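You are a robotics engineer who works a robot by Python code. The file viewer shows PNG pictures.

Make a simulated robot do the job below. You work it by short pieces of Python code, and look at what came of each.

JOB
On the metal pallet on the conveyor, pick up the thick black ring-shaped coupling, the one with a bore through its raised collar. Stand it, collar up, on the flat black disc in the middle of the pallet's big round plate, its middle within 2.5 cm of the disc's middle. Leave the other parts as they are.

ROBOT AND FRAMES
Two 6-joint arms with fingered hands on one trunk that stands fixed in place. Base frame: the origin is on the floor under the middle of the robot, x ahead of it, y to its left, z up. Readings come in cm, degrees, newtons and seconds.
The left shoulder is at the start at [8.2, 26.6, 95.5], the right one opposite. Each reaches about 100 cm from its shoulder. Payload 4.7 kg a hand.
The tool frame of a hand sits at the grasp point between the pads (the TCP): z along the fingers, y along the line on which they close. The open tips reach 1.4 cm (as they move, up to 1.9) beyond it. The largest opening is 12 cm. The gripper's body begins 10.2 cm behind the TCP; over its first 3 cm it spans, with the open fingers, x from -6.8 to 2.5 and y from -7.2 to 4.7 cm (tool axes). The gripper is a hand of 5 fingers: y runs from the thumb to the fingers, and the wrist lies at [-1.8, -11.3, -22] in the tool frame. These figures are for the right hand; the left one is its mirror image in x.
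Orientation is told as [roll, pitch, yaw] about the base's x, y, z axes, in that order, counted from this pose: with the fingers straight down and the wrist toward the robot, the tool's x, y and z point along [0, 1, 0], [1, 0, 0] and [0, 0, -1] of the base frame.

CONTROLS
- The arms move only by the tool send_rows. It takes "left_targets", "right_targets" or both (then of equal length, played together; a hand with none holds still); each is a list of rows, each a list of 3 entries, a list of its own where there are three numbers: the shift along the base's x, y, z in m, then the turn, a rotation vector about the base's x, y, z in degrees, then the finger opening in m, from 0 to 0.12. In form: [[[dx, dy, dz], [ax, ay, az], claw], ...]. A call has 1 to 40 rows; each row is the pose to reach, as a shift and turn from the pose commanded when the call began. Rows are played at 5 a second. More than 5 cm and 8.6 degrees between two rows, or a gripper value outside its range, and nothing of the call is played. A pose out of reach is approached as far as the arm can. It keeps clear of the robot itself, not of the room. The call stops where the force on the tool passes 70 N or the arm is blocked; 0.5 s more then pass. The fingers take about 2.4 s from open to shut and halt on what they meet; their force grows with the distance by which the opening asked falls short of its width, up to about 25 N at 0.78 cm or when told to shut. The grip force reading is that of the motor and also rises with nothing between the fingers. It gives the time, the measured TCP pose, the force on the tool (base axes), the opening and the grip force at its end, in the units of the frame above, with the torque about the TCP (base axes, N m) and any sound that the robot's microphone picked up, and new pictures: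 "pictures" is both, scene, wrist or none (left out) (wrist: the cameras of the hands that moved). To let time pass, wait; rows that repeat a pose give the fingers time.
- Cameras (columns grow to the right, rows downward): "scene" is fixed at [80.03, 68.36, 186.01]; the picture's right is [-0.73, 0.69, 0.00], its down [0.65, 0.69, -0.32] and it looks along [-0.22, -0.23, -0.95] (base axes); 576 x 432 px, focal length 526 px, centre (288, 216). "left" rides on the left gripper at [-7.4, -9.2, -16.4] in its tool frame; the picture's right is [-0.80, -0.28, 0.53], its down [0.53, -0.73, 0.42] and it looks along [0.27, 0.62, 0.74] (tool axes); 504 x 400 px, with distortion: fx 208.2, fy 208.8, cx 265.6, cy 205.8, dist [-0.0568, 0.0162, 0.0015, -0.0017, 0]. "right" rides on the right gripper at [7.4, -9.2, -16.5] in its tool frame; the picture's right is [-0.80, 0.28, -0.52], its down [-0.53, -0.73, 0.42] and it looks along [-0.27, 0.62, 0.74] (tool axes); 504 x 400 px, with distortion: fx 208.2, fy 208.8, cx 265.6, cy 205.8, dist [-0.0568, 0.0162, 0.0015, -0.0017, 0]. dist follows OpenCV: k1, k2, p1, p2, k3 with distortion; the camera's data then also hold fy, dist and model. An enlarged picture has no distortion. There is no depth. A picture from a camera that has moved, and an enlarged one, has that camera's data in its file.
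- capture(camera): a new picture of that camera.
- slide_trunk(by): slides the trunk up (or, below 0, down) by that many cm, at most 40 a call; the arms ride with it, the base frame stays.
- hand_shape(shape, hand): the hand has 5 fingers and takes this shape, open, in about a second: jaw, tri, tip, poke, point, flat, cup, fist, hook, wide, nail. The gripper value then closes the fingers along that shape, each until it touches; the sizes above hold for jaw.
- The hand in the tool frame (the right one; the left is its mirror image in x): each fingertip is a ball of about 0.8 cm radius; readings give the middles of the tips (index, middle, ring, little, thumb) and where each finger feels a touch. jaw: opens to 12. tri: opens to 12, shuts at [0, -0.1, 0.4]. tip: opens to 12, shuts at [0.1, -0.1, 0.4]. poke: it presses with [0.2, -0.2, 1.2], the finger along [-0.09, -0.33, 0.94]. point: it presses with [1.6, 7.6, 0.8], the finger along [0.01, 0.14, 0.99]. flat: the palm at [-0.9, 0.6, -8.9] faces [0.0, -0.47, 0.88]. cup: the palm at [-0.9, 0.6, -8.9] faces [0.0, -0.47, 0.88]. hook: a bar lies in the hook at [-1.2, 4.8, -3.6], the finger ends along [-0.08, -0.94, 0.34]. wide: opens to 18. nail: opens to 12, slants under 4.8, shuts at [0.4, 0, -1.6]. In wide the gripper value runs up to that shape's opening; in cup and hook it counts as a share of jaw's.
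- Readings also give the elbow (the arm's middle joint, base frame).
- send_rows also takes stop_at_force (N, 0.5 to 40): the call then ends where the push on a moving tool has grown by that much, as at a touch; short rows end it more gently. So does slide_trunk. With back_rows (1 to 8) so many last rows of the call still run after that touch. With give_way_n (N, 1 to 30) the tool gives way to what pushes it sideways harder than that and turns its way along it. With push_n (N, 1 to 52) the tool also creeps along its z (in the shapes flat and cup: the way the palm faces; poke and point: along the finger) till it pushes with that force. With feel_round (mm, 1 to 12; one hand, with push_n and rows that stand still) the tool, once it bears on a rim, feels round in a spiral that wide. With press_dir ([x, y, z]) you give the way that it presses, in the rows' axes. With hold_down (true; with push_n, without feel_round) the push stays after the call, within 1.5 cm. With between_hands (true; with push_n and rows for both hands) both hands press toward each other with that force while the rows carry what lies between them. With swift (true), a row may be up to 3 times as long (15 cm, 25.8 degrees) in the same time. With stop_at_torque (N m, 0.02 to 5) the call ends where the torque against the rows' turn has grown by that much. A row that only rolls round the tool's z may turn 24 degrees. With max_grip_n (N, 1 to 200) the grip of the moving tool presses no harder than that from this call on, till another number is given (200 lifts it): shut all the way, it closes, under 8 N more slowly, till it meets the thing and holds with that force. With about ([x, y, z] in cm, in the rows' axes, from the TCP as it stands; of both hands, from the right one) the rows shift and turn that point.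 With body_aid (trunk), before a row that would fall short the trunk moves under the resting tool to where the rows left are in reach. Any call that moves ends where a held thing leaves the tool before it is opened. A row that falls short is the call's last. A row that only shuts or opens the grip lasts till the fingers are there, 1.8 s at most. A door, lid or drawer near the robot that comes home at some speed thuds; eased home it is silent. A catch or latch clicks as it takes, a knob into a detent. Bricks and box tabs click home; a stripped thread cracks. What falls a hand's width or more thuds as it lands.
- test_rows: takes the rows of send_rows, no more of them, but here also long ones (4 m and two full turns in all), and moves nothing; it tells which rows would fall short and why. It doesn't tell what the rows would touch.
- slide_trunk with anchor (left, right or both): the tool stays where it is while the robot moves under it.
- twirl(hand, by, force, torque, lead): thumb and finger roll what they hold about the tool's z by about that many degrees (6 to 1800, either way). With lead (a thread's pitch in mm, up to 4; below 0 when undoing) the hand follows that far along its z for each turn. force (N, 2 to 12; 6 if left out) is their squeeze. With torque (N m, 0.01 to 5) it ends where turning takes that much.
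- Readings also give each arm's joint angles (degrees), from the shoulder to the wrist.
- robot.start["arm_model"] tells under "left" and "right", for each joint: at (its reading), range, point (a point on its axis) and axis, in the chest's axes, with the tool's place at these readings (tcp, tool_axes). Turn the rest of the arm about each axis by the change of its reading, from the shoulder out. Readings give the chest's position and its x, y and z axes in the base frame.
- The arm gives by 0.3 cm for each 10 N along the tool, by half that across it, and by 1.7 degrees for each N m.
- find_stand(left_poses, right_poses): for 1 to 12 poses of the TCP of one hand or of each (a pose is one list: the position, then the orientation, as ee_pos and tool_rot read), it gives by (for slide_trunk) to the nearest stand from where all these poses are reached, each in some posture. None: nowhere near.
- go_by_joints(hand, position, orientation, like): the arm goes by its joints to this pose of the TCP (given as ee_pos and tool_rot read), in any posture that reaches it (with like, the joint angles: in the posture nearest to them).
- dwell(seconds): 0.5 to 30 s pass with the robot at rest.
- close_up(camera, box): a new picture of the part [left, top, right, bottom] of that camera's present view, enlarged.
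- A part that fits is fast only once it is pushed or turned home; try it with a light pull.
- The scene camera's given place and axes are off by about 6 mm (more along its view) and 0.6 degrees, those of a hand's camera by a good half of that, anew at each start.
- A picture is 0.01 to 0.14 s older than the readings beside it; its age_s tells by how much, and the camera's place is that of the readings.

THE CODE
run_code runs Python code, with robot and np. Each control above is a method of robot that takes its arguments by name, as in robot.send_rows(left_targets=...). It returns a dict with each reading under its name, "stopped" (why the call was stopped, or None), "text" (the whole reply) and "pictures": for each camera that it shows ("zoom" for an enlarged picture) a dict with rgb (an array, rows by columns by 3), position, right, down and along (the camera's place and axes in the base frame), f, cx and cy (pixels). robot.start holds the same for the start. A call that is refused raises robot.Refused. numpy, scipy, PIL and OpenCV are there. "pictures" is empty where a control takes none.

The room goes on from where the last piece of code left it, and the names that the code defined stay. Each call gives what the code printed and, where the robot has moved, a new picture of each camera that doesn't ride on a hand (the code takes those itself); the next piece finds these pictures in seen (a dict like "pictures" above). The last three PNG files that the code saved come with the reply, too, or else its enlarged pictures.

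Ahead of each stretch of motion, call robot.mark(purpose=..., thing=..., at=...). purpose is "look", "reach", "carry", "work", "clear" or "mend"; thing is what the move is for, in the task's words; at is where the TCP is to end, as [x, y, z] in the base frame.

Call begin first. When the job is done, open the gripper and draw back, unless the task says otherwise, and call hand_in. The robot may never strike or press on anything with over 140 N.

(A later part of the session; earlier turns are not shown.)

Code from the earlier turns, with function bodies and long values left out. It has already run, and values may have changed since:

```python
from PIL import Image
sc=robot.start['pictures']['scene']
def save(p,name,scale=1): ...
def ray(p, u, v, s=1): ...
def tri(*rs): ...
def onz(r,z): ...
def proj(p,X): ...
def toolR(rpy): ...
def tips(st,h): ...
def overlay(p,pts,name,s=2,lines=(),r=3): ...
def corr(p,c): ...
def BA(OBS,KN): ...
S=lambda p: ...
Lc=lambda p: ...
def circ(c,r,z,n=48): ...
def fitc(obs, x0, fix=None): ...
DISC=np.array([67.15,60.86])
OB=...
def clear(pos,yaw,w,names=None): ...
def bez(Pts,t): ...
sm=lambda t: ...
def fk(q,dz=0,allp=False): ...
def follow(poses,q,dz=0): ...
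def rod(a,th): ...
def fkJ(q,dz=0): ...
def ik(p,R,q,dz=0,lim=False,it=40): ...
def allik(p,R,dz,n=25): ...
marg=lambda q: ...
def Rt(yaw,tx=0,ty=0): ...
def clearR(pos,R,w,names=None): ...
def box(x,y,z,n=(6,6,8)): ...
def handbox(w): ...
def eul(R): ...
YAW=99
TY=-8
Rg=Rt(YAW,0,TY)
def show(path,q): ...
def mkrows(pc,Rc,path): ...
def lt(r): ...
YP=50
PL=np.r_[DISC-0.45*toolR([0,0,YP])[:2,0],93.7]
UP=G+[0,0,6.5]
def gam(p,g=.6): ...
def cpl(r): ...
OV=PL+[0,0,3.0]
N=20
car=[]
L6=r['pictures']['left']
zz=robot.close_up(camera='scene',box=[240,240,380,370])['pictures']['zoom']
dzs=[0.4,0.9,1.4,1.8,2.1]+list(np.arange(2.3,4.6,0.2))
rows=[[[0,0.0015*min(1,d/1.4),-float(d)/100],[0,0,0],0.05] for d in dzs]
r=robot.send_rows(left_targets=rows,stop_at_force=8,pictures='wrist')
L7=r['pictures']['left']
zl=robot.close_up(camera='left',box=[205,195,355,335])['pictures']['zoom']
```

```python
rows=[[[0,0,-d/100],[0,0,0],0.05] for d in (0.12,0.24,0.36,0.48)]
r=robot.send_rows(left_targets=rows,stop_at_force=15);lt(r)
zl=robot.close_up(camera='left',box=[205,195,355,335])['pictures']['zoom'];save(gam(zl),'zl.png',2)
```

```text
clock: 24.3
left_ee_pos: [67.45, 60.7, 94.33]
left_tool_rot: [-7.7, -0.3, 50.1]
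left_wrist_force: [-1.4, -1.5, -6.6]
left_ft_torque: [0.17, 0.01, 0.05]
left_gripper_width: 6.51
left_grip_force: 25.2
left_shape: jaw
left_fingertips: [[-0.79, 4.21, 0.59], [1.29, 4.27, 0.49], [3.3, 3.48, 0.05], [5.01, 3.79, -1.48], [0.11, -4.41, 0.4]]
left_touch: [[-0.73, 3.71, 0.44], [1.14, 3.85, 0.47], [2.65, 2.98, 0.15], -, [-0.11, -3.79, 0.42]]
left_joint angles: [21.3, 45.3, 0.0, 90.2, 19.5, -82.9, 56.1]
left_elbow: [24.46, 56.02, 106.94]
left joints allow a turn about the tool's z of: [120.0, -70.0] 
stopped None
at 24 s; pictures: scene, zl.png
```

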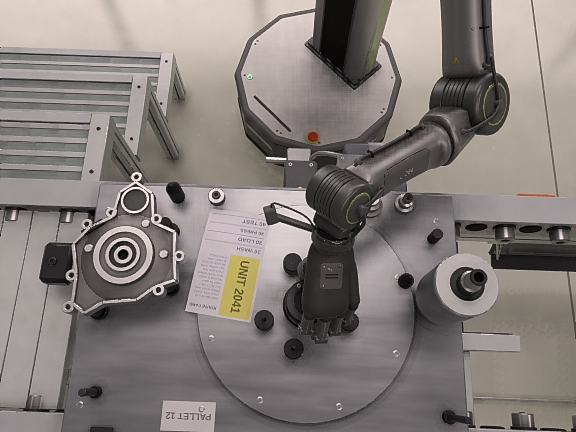

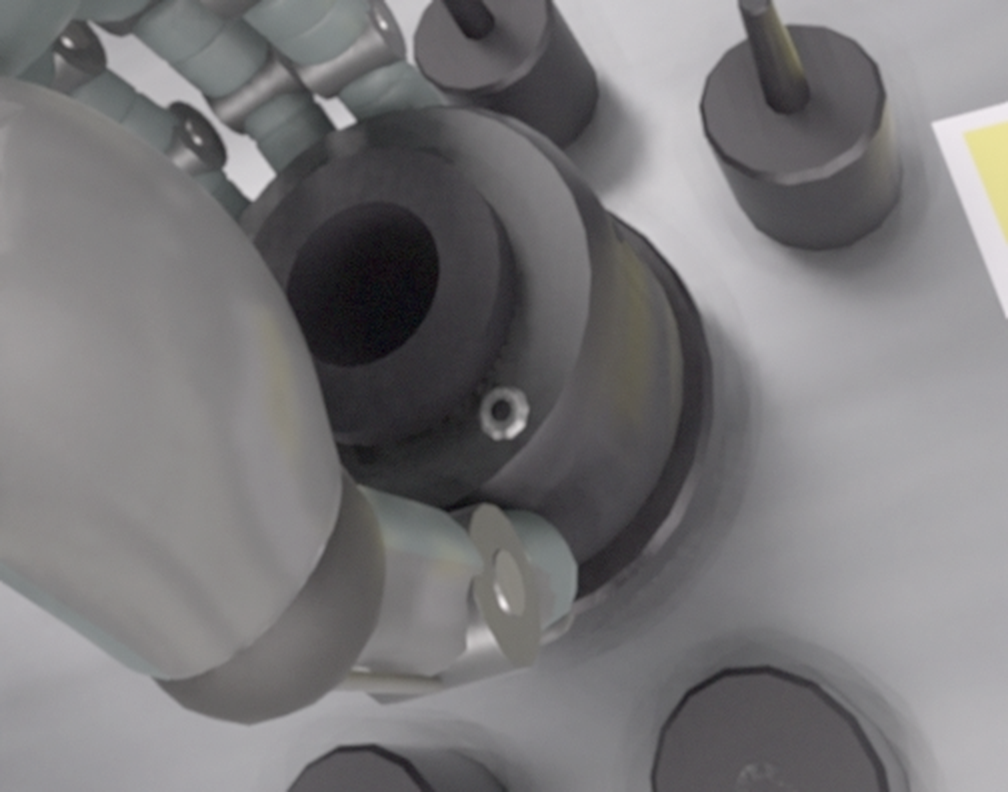

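```python
pc=np.array(r['left_ee_pos'])-[0,0,0.3];Rc=Rt(YP,0,TY)
END=np.array([58,46,112.]);N=13;ret=[]
for i in range(1,N+1):
    s=sm(i/N)
    ret.append((bez([pc,pc+[0,0,9],pc+[0,0,14],pc+[-2,-4,17],END],s),Rt(YP-25*sm((s-.3)/.7),0,TY),9.8+2.2*sm((s-.2)/.6)))
q=show(ret,np.array([21.3,45.3,90.2,19.5,-82.9,56.1]))
rows=[[[0,0,0],[0,0,0],0.098]]+mkrows(pc,Rc,ret)
t=robot.test_rows(left_targets=rows)['text'];print(t)
if t.startswith('every row'):
    robot.mark(purpose='clear',thing='black ring-shaped coupling',at=[float(x) for x in END])
    r=robot.send_rows(left_targets=rows[:1]);lt(r)
    zl=robot.close_up(camera='left',box=[205,195,355,335])['pictures']['zoom'];save(gam(zl),'zl.png',2)
    if r['left_gripper_width']>9.2 and r['stopped'] is None:
        r=robot.send_rows(left_targets=rows[1:],pictures='wrist');lt(r)
        L8=r['pictures']['left'];save(gam(L8),'l8.png',2)
        zf=robot.close_up(camera='scene',box=[270,270,342,335])['pictures']['zoom'];overlay(gam(S(zf)),[],'zf.png',2,[circ(DISC,4.25,90.5),circ(DISC,2.38,96.3)])
```

```text
[67.4 60.7 94.6] [-8.  0. 50.] 9.8 [ 22.  46.  89.  20. -82.  55.] 0.0 32 {'c': 0.6, 'p1': 1.4, 'b': 1.5}
[67.4 60.7 96.2] [-8.  0. 50.] 9.8 [ 23.  47.  90.  22. -84.  56.] 0.0 30 {'c': 0.6, 'b': 2.1, 'p1': 3.0}
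[67.4 60.7 98.5] [-8.  0. 50.] 9.8 [ 24.  48.  91.  23. -86.  56.] 0.0 28 {'c': 2.6, 'b': 4.0, 'p1': 5.2}
[ 67.4  60.5 101. ] [-8.  0. 50.] 9.8 [ 25.  50.  93.  25. -89.  57.] 0.0 25 {'c': 5.1, 'b': 5.6, 'a': 7.5}
[ 67.1  60.1 103.6] [-8.  0. 50.] 10.1 [ 26.  52.  95.  26. -92.  57.] 0.0 22 {'c': 7.6, 'b': 7.7, 'a': 9.3}
[ 66.7  59.4 105.9] [-8.  0. 47.] 10.6 [ 27.  53.  97.  30. -94.  57.] 0.0 21 {'b': 9.9, 'c': 9.9, 'a': 11.0}
[ 65.9  58.1 107.8] [-8.  0. 42.] 11.2 [ 27.  56. 100.  34. -94.  55.] 0.0 21 {'c': 11.9, 'b': 12.0, 'a': 12.5}
[ 64.8  56.1 109.4] [-8.  0. 36.] 11.7 [ 26.  58. 104.  39. -93.  53.] 0.0 21 {'c': 13.6, 'a': 13.7, 'b': 13.9}
[ 63.2  53.7 110.5] [-8.  0. 31.] 12.0 [ 25.  60. 108.  43. -94.  52.] 0.0 21 {'a': 14.9, 'c': 15.4, 'b': 15.8}
[ 61.5  51.1 111.3] [-8.  0. 27.] 12.0 [ 24.  60. 114.  46. -95.  53.] 0.0 20 {'a': 16.3, 'c': 17.4, 'p1': 17.6}
[ 59.8  48.6 111.7] [-8.  0. 26.] 12.0 [ 24.  60. 118.  47. -97.  55.] 0.0 17 {'a': 17.6, 'p1': 17.9, 'p2': 18.4}
[ 58.5  46.7 111.9] [-8.  0. 25.] 12.0 [  24.   60.  122.   47. -100.   57.] 0.0 15 {'p1': 18.2, 'p2': 18.8, 'a': 18.8}
[ 58.  46. 112.] [-8.  0. 25.] 12.0 [  24.   59.  124.   47. -101.   58.] 0.0 13 {'p1': 18.2, 'p2': 19.0, 'a': 19.2}
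every row is in reach
left fingertips at the last pose, as now bent (base frame): [[62.2, 47.0, 111.5], [61.4, 48.9, 111.2], [59.8, 50.5, 111.4], [59.3, 52.3, 112.6], [54.0, 44.2, 111.4]]
clock: 28.0
left_ee_pos: [67.4, 60.72, 94.35]
left_tool_rot: [-8.0, 0.2, 50.0]
left_wrist_force: [-0.9, 0.2, 0.3]
left_mean force: [0.1, 0.35, -1.9]
left_ft_torque: [-0.03, 0.04, 0.01]
left_gripper_width: 10.05
left_grip_force: 0.1
left_shape: jaw
left_fingertips: [[-0.66, 5.85, 0.47], [1.3, 5.68, 0.53], [3.29, 5.8, -0.05], [5.1, 5.73, -1.77], [-0.02, -5.94, 0.42]]
left_joint angles: [21.4, 45.5, 0.0, 89.7, 20.3, -82.7, 56.1]
left_elbow: [24.46, 56.12, 106.98]
left joints allow a turn about the tool's z of: [120.0, -60.0] 
stopped None
clock: 31.1
left_ee_pos: [58.02, 46.12, 111.66]
left_tool_rot: [-8.0, 0.2, 25.2]
left_wrist_force: [-1.0, -0.2, -0.6]
left_ft_torque: [-0.02, 0.01, -0.01]
left_gripper_width: 11.88
left_grip_force: 0.1
left_shape: jaw
left_fingertips: [[-0.67, 6.78, 0.42], [1.26, 6.79, 0.5], [3.3, 6.94, -0.04], [5.03, 6.68, -2.19], [-0.04, -6.97, 0.31]]
left_joint angles: [23.9, 59.1, 0.0, 124.6, 46.6, -101.5, 59.0]
left_elbow: [23.78, 62.28, 115.43]
left joints allow a turn about the tool's z of: [130.0, -10.0] 
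stopped None
at 31 s; pictures: scene, zl.png, l8.png, zf.png
```

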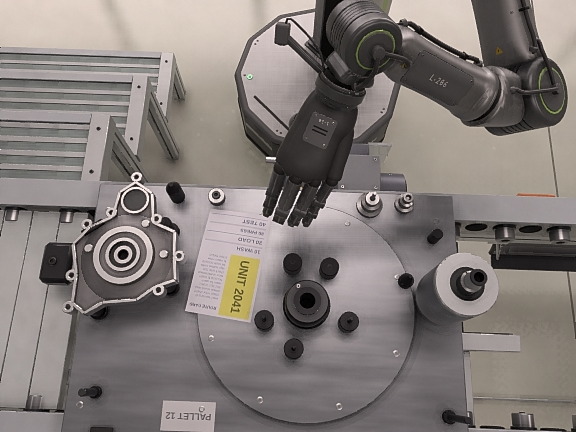

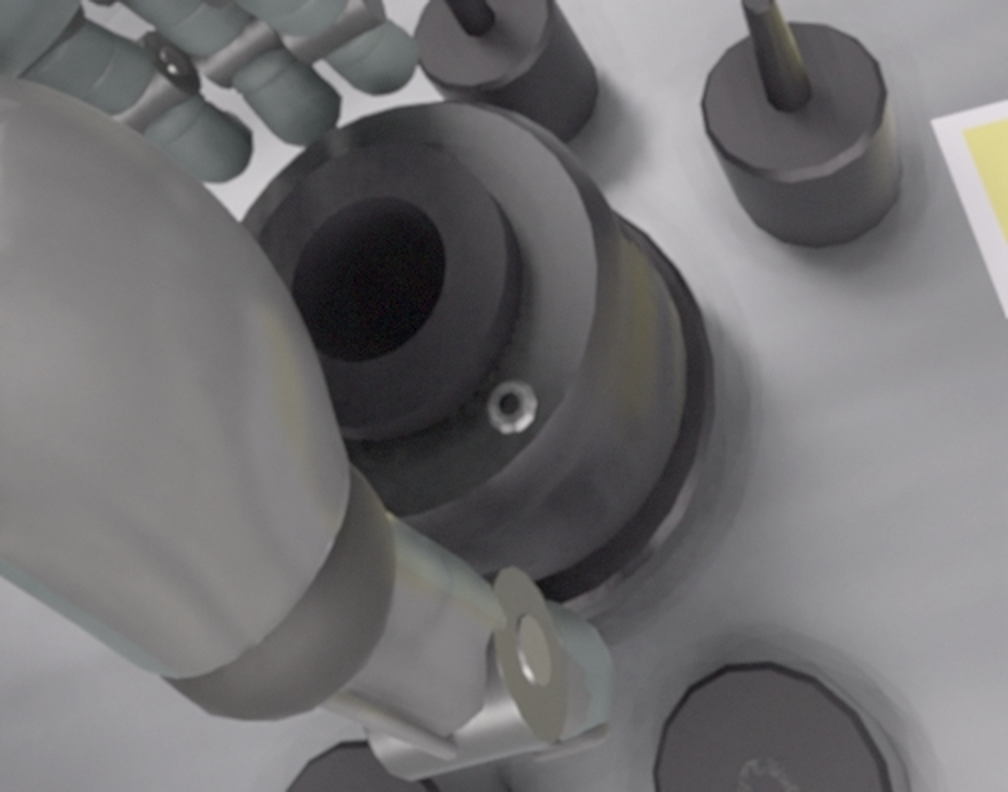

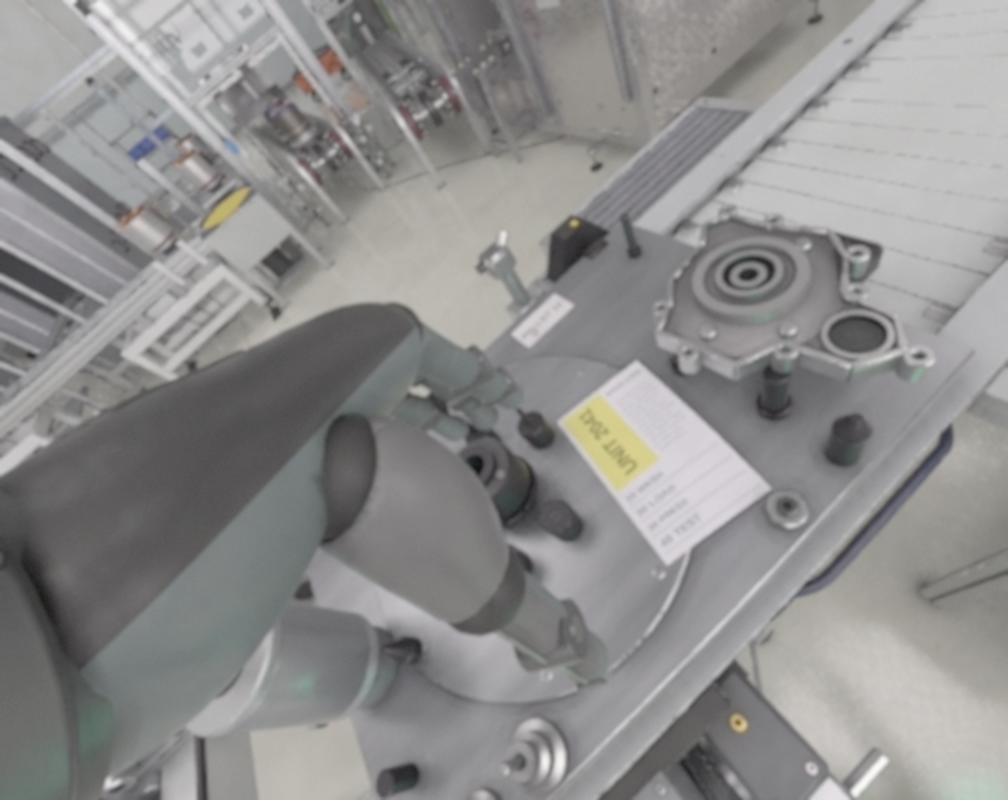

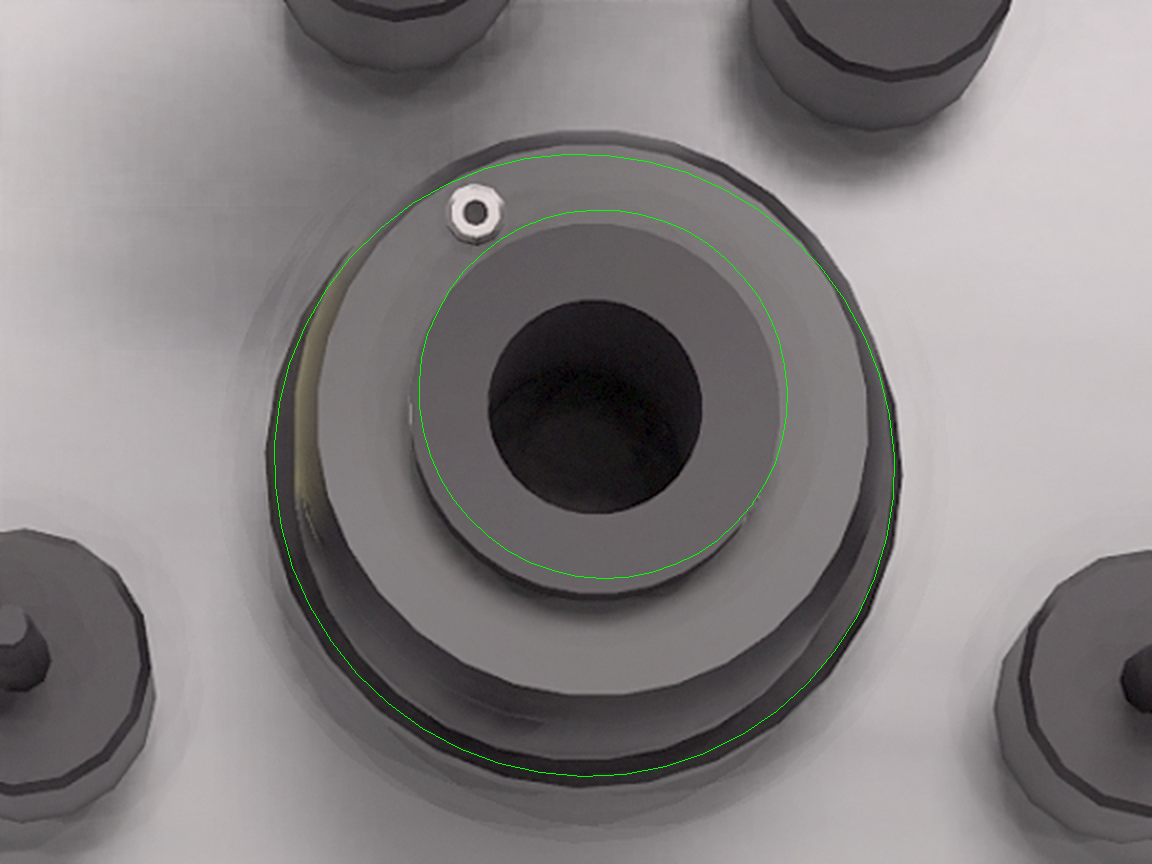

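```python
c=onz(ray(S(zf),595,407,2),96.4);print(c,'offset cm',np.linalg.norm(c[:2]-DISC).round(2))
now=robot.capture(camera='scene')['pictures']['scene']
a=sc['rgb'][165:].astype(float);b=now['rgb'][165:].astype(float)
Image.fromarray(np.vstack([a,b,np.clip(np.abs(a-b)*3,0,255)]).astype(np.uint8)).resize((864,1201)).save('cmp.png')
```

```text
[67.37 60.93 96.4 ] offset cm 0.23
at 31 s; pictures: cmp.png
```

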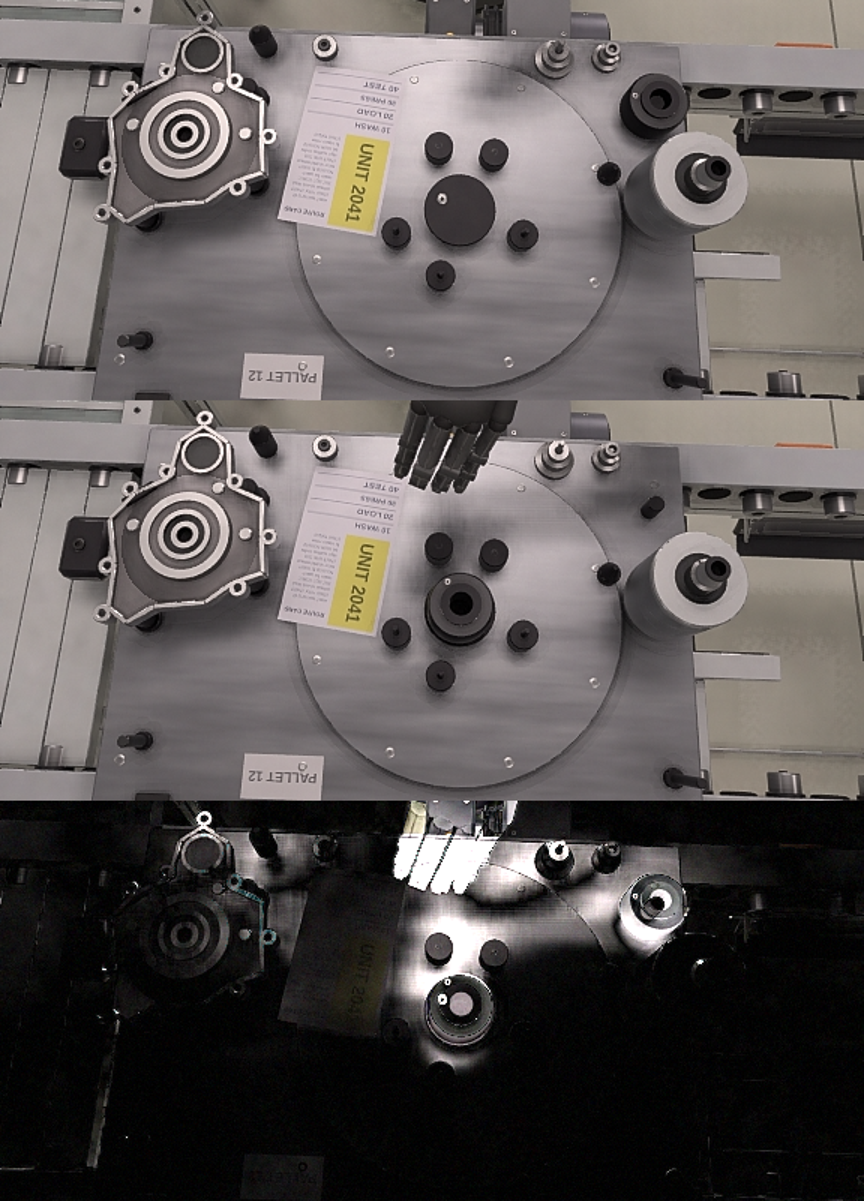

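Request:
hand_in()

```text
Handed in.
```

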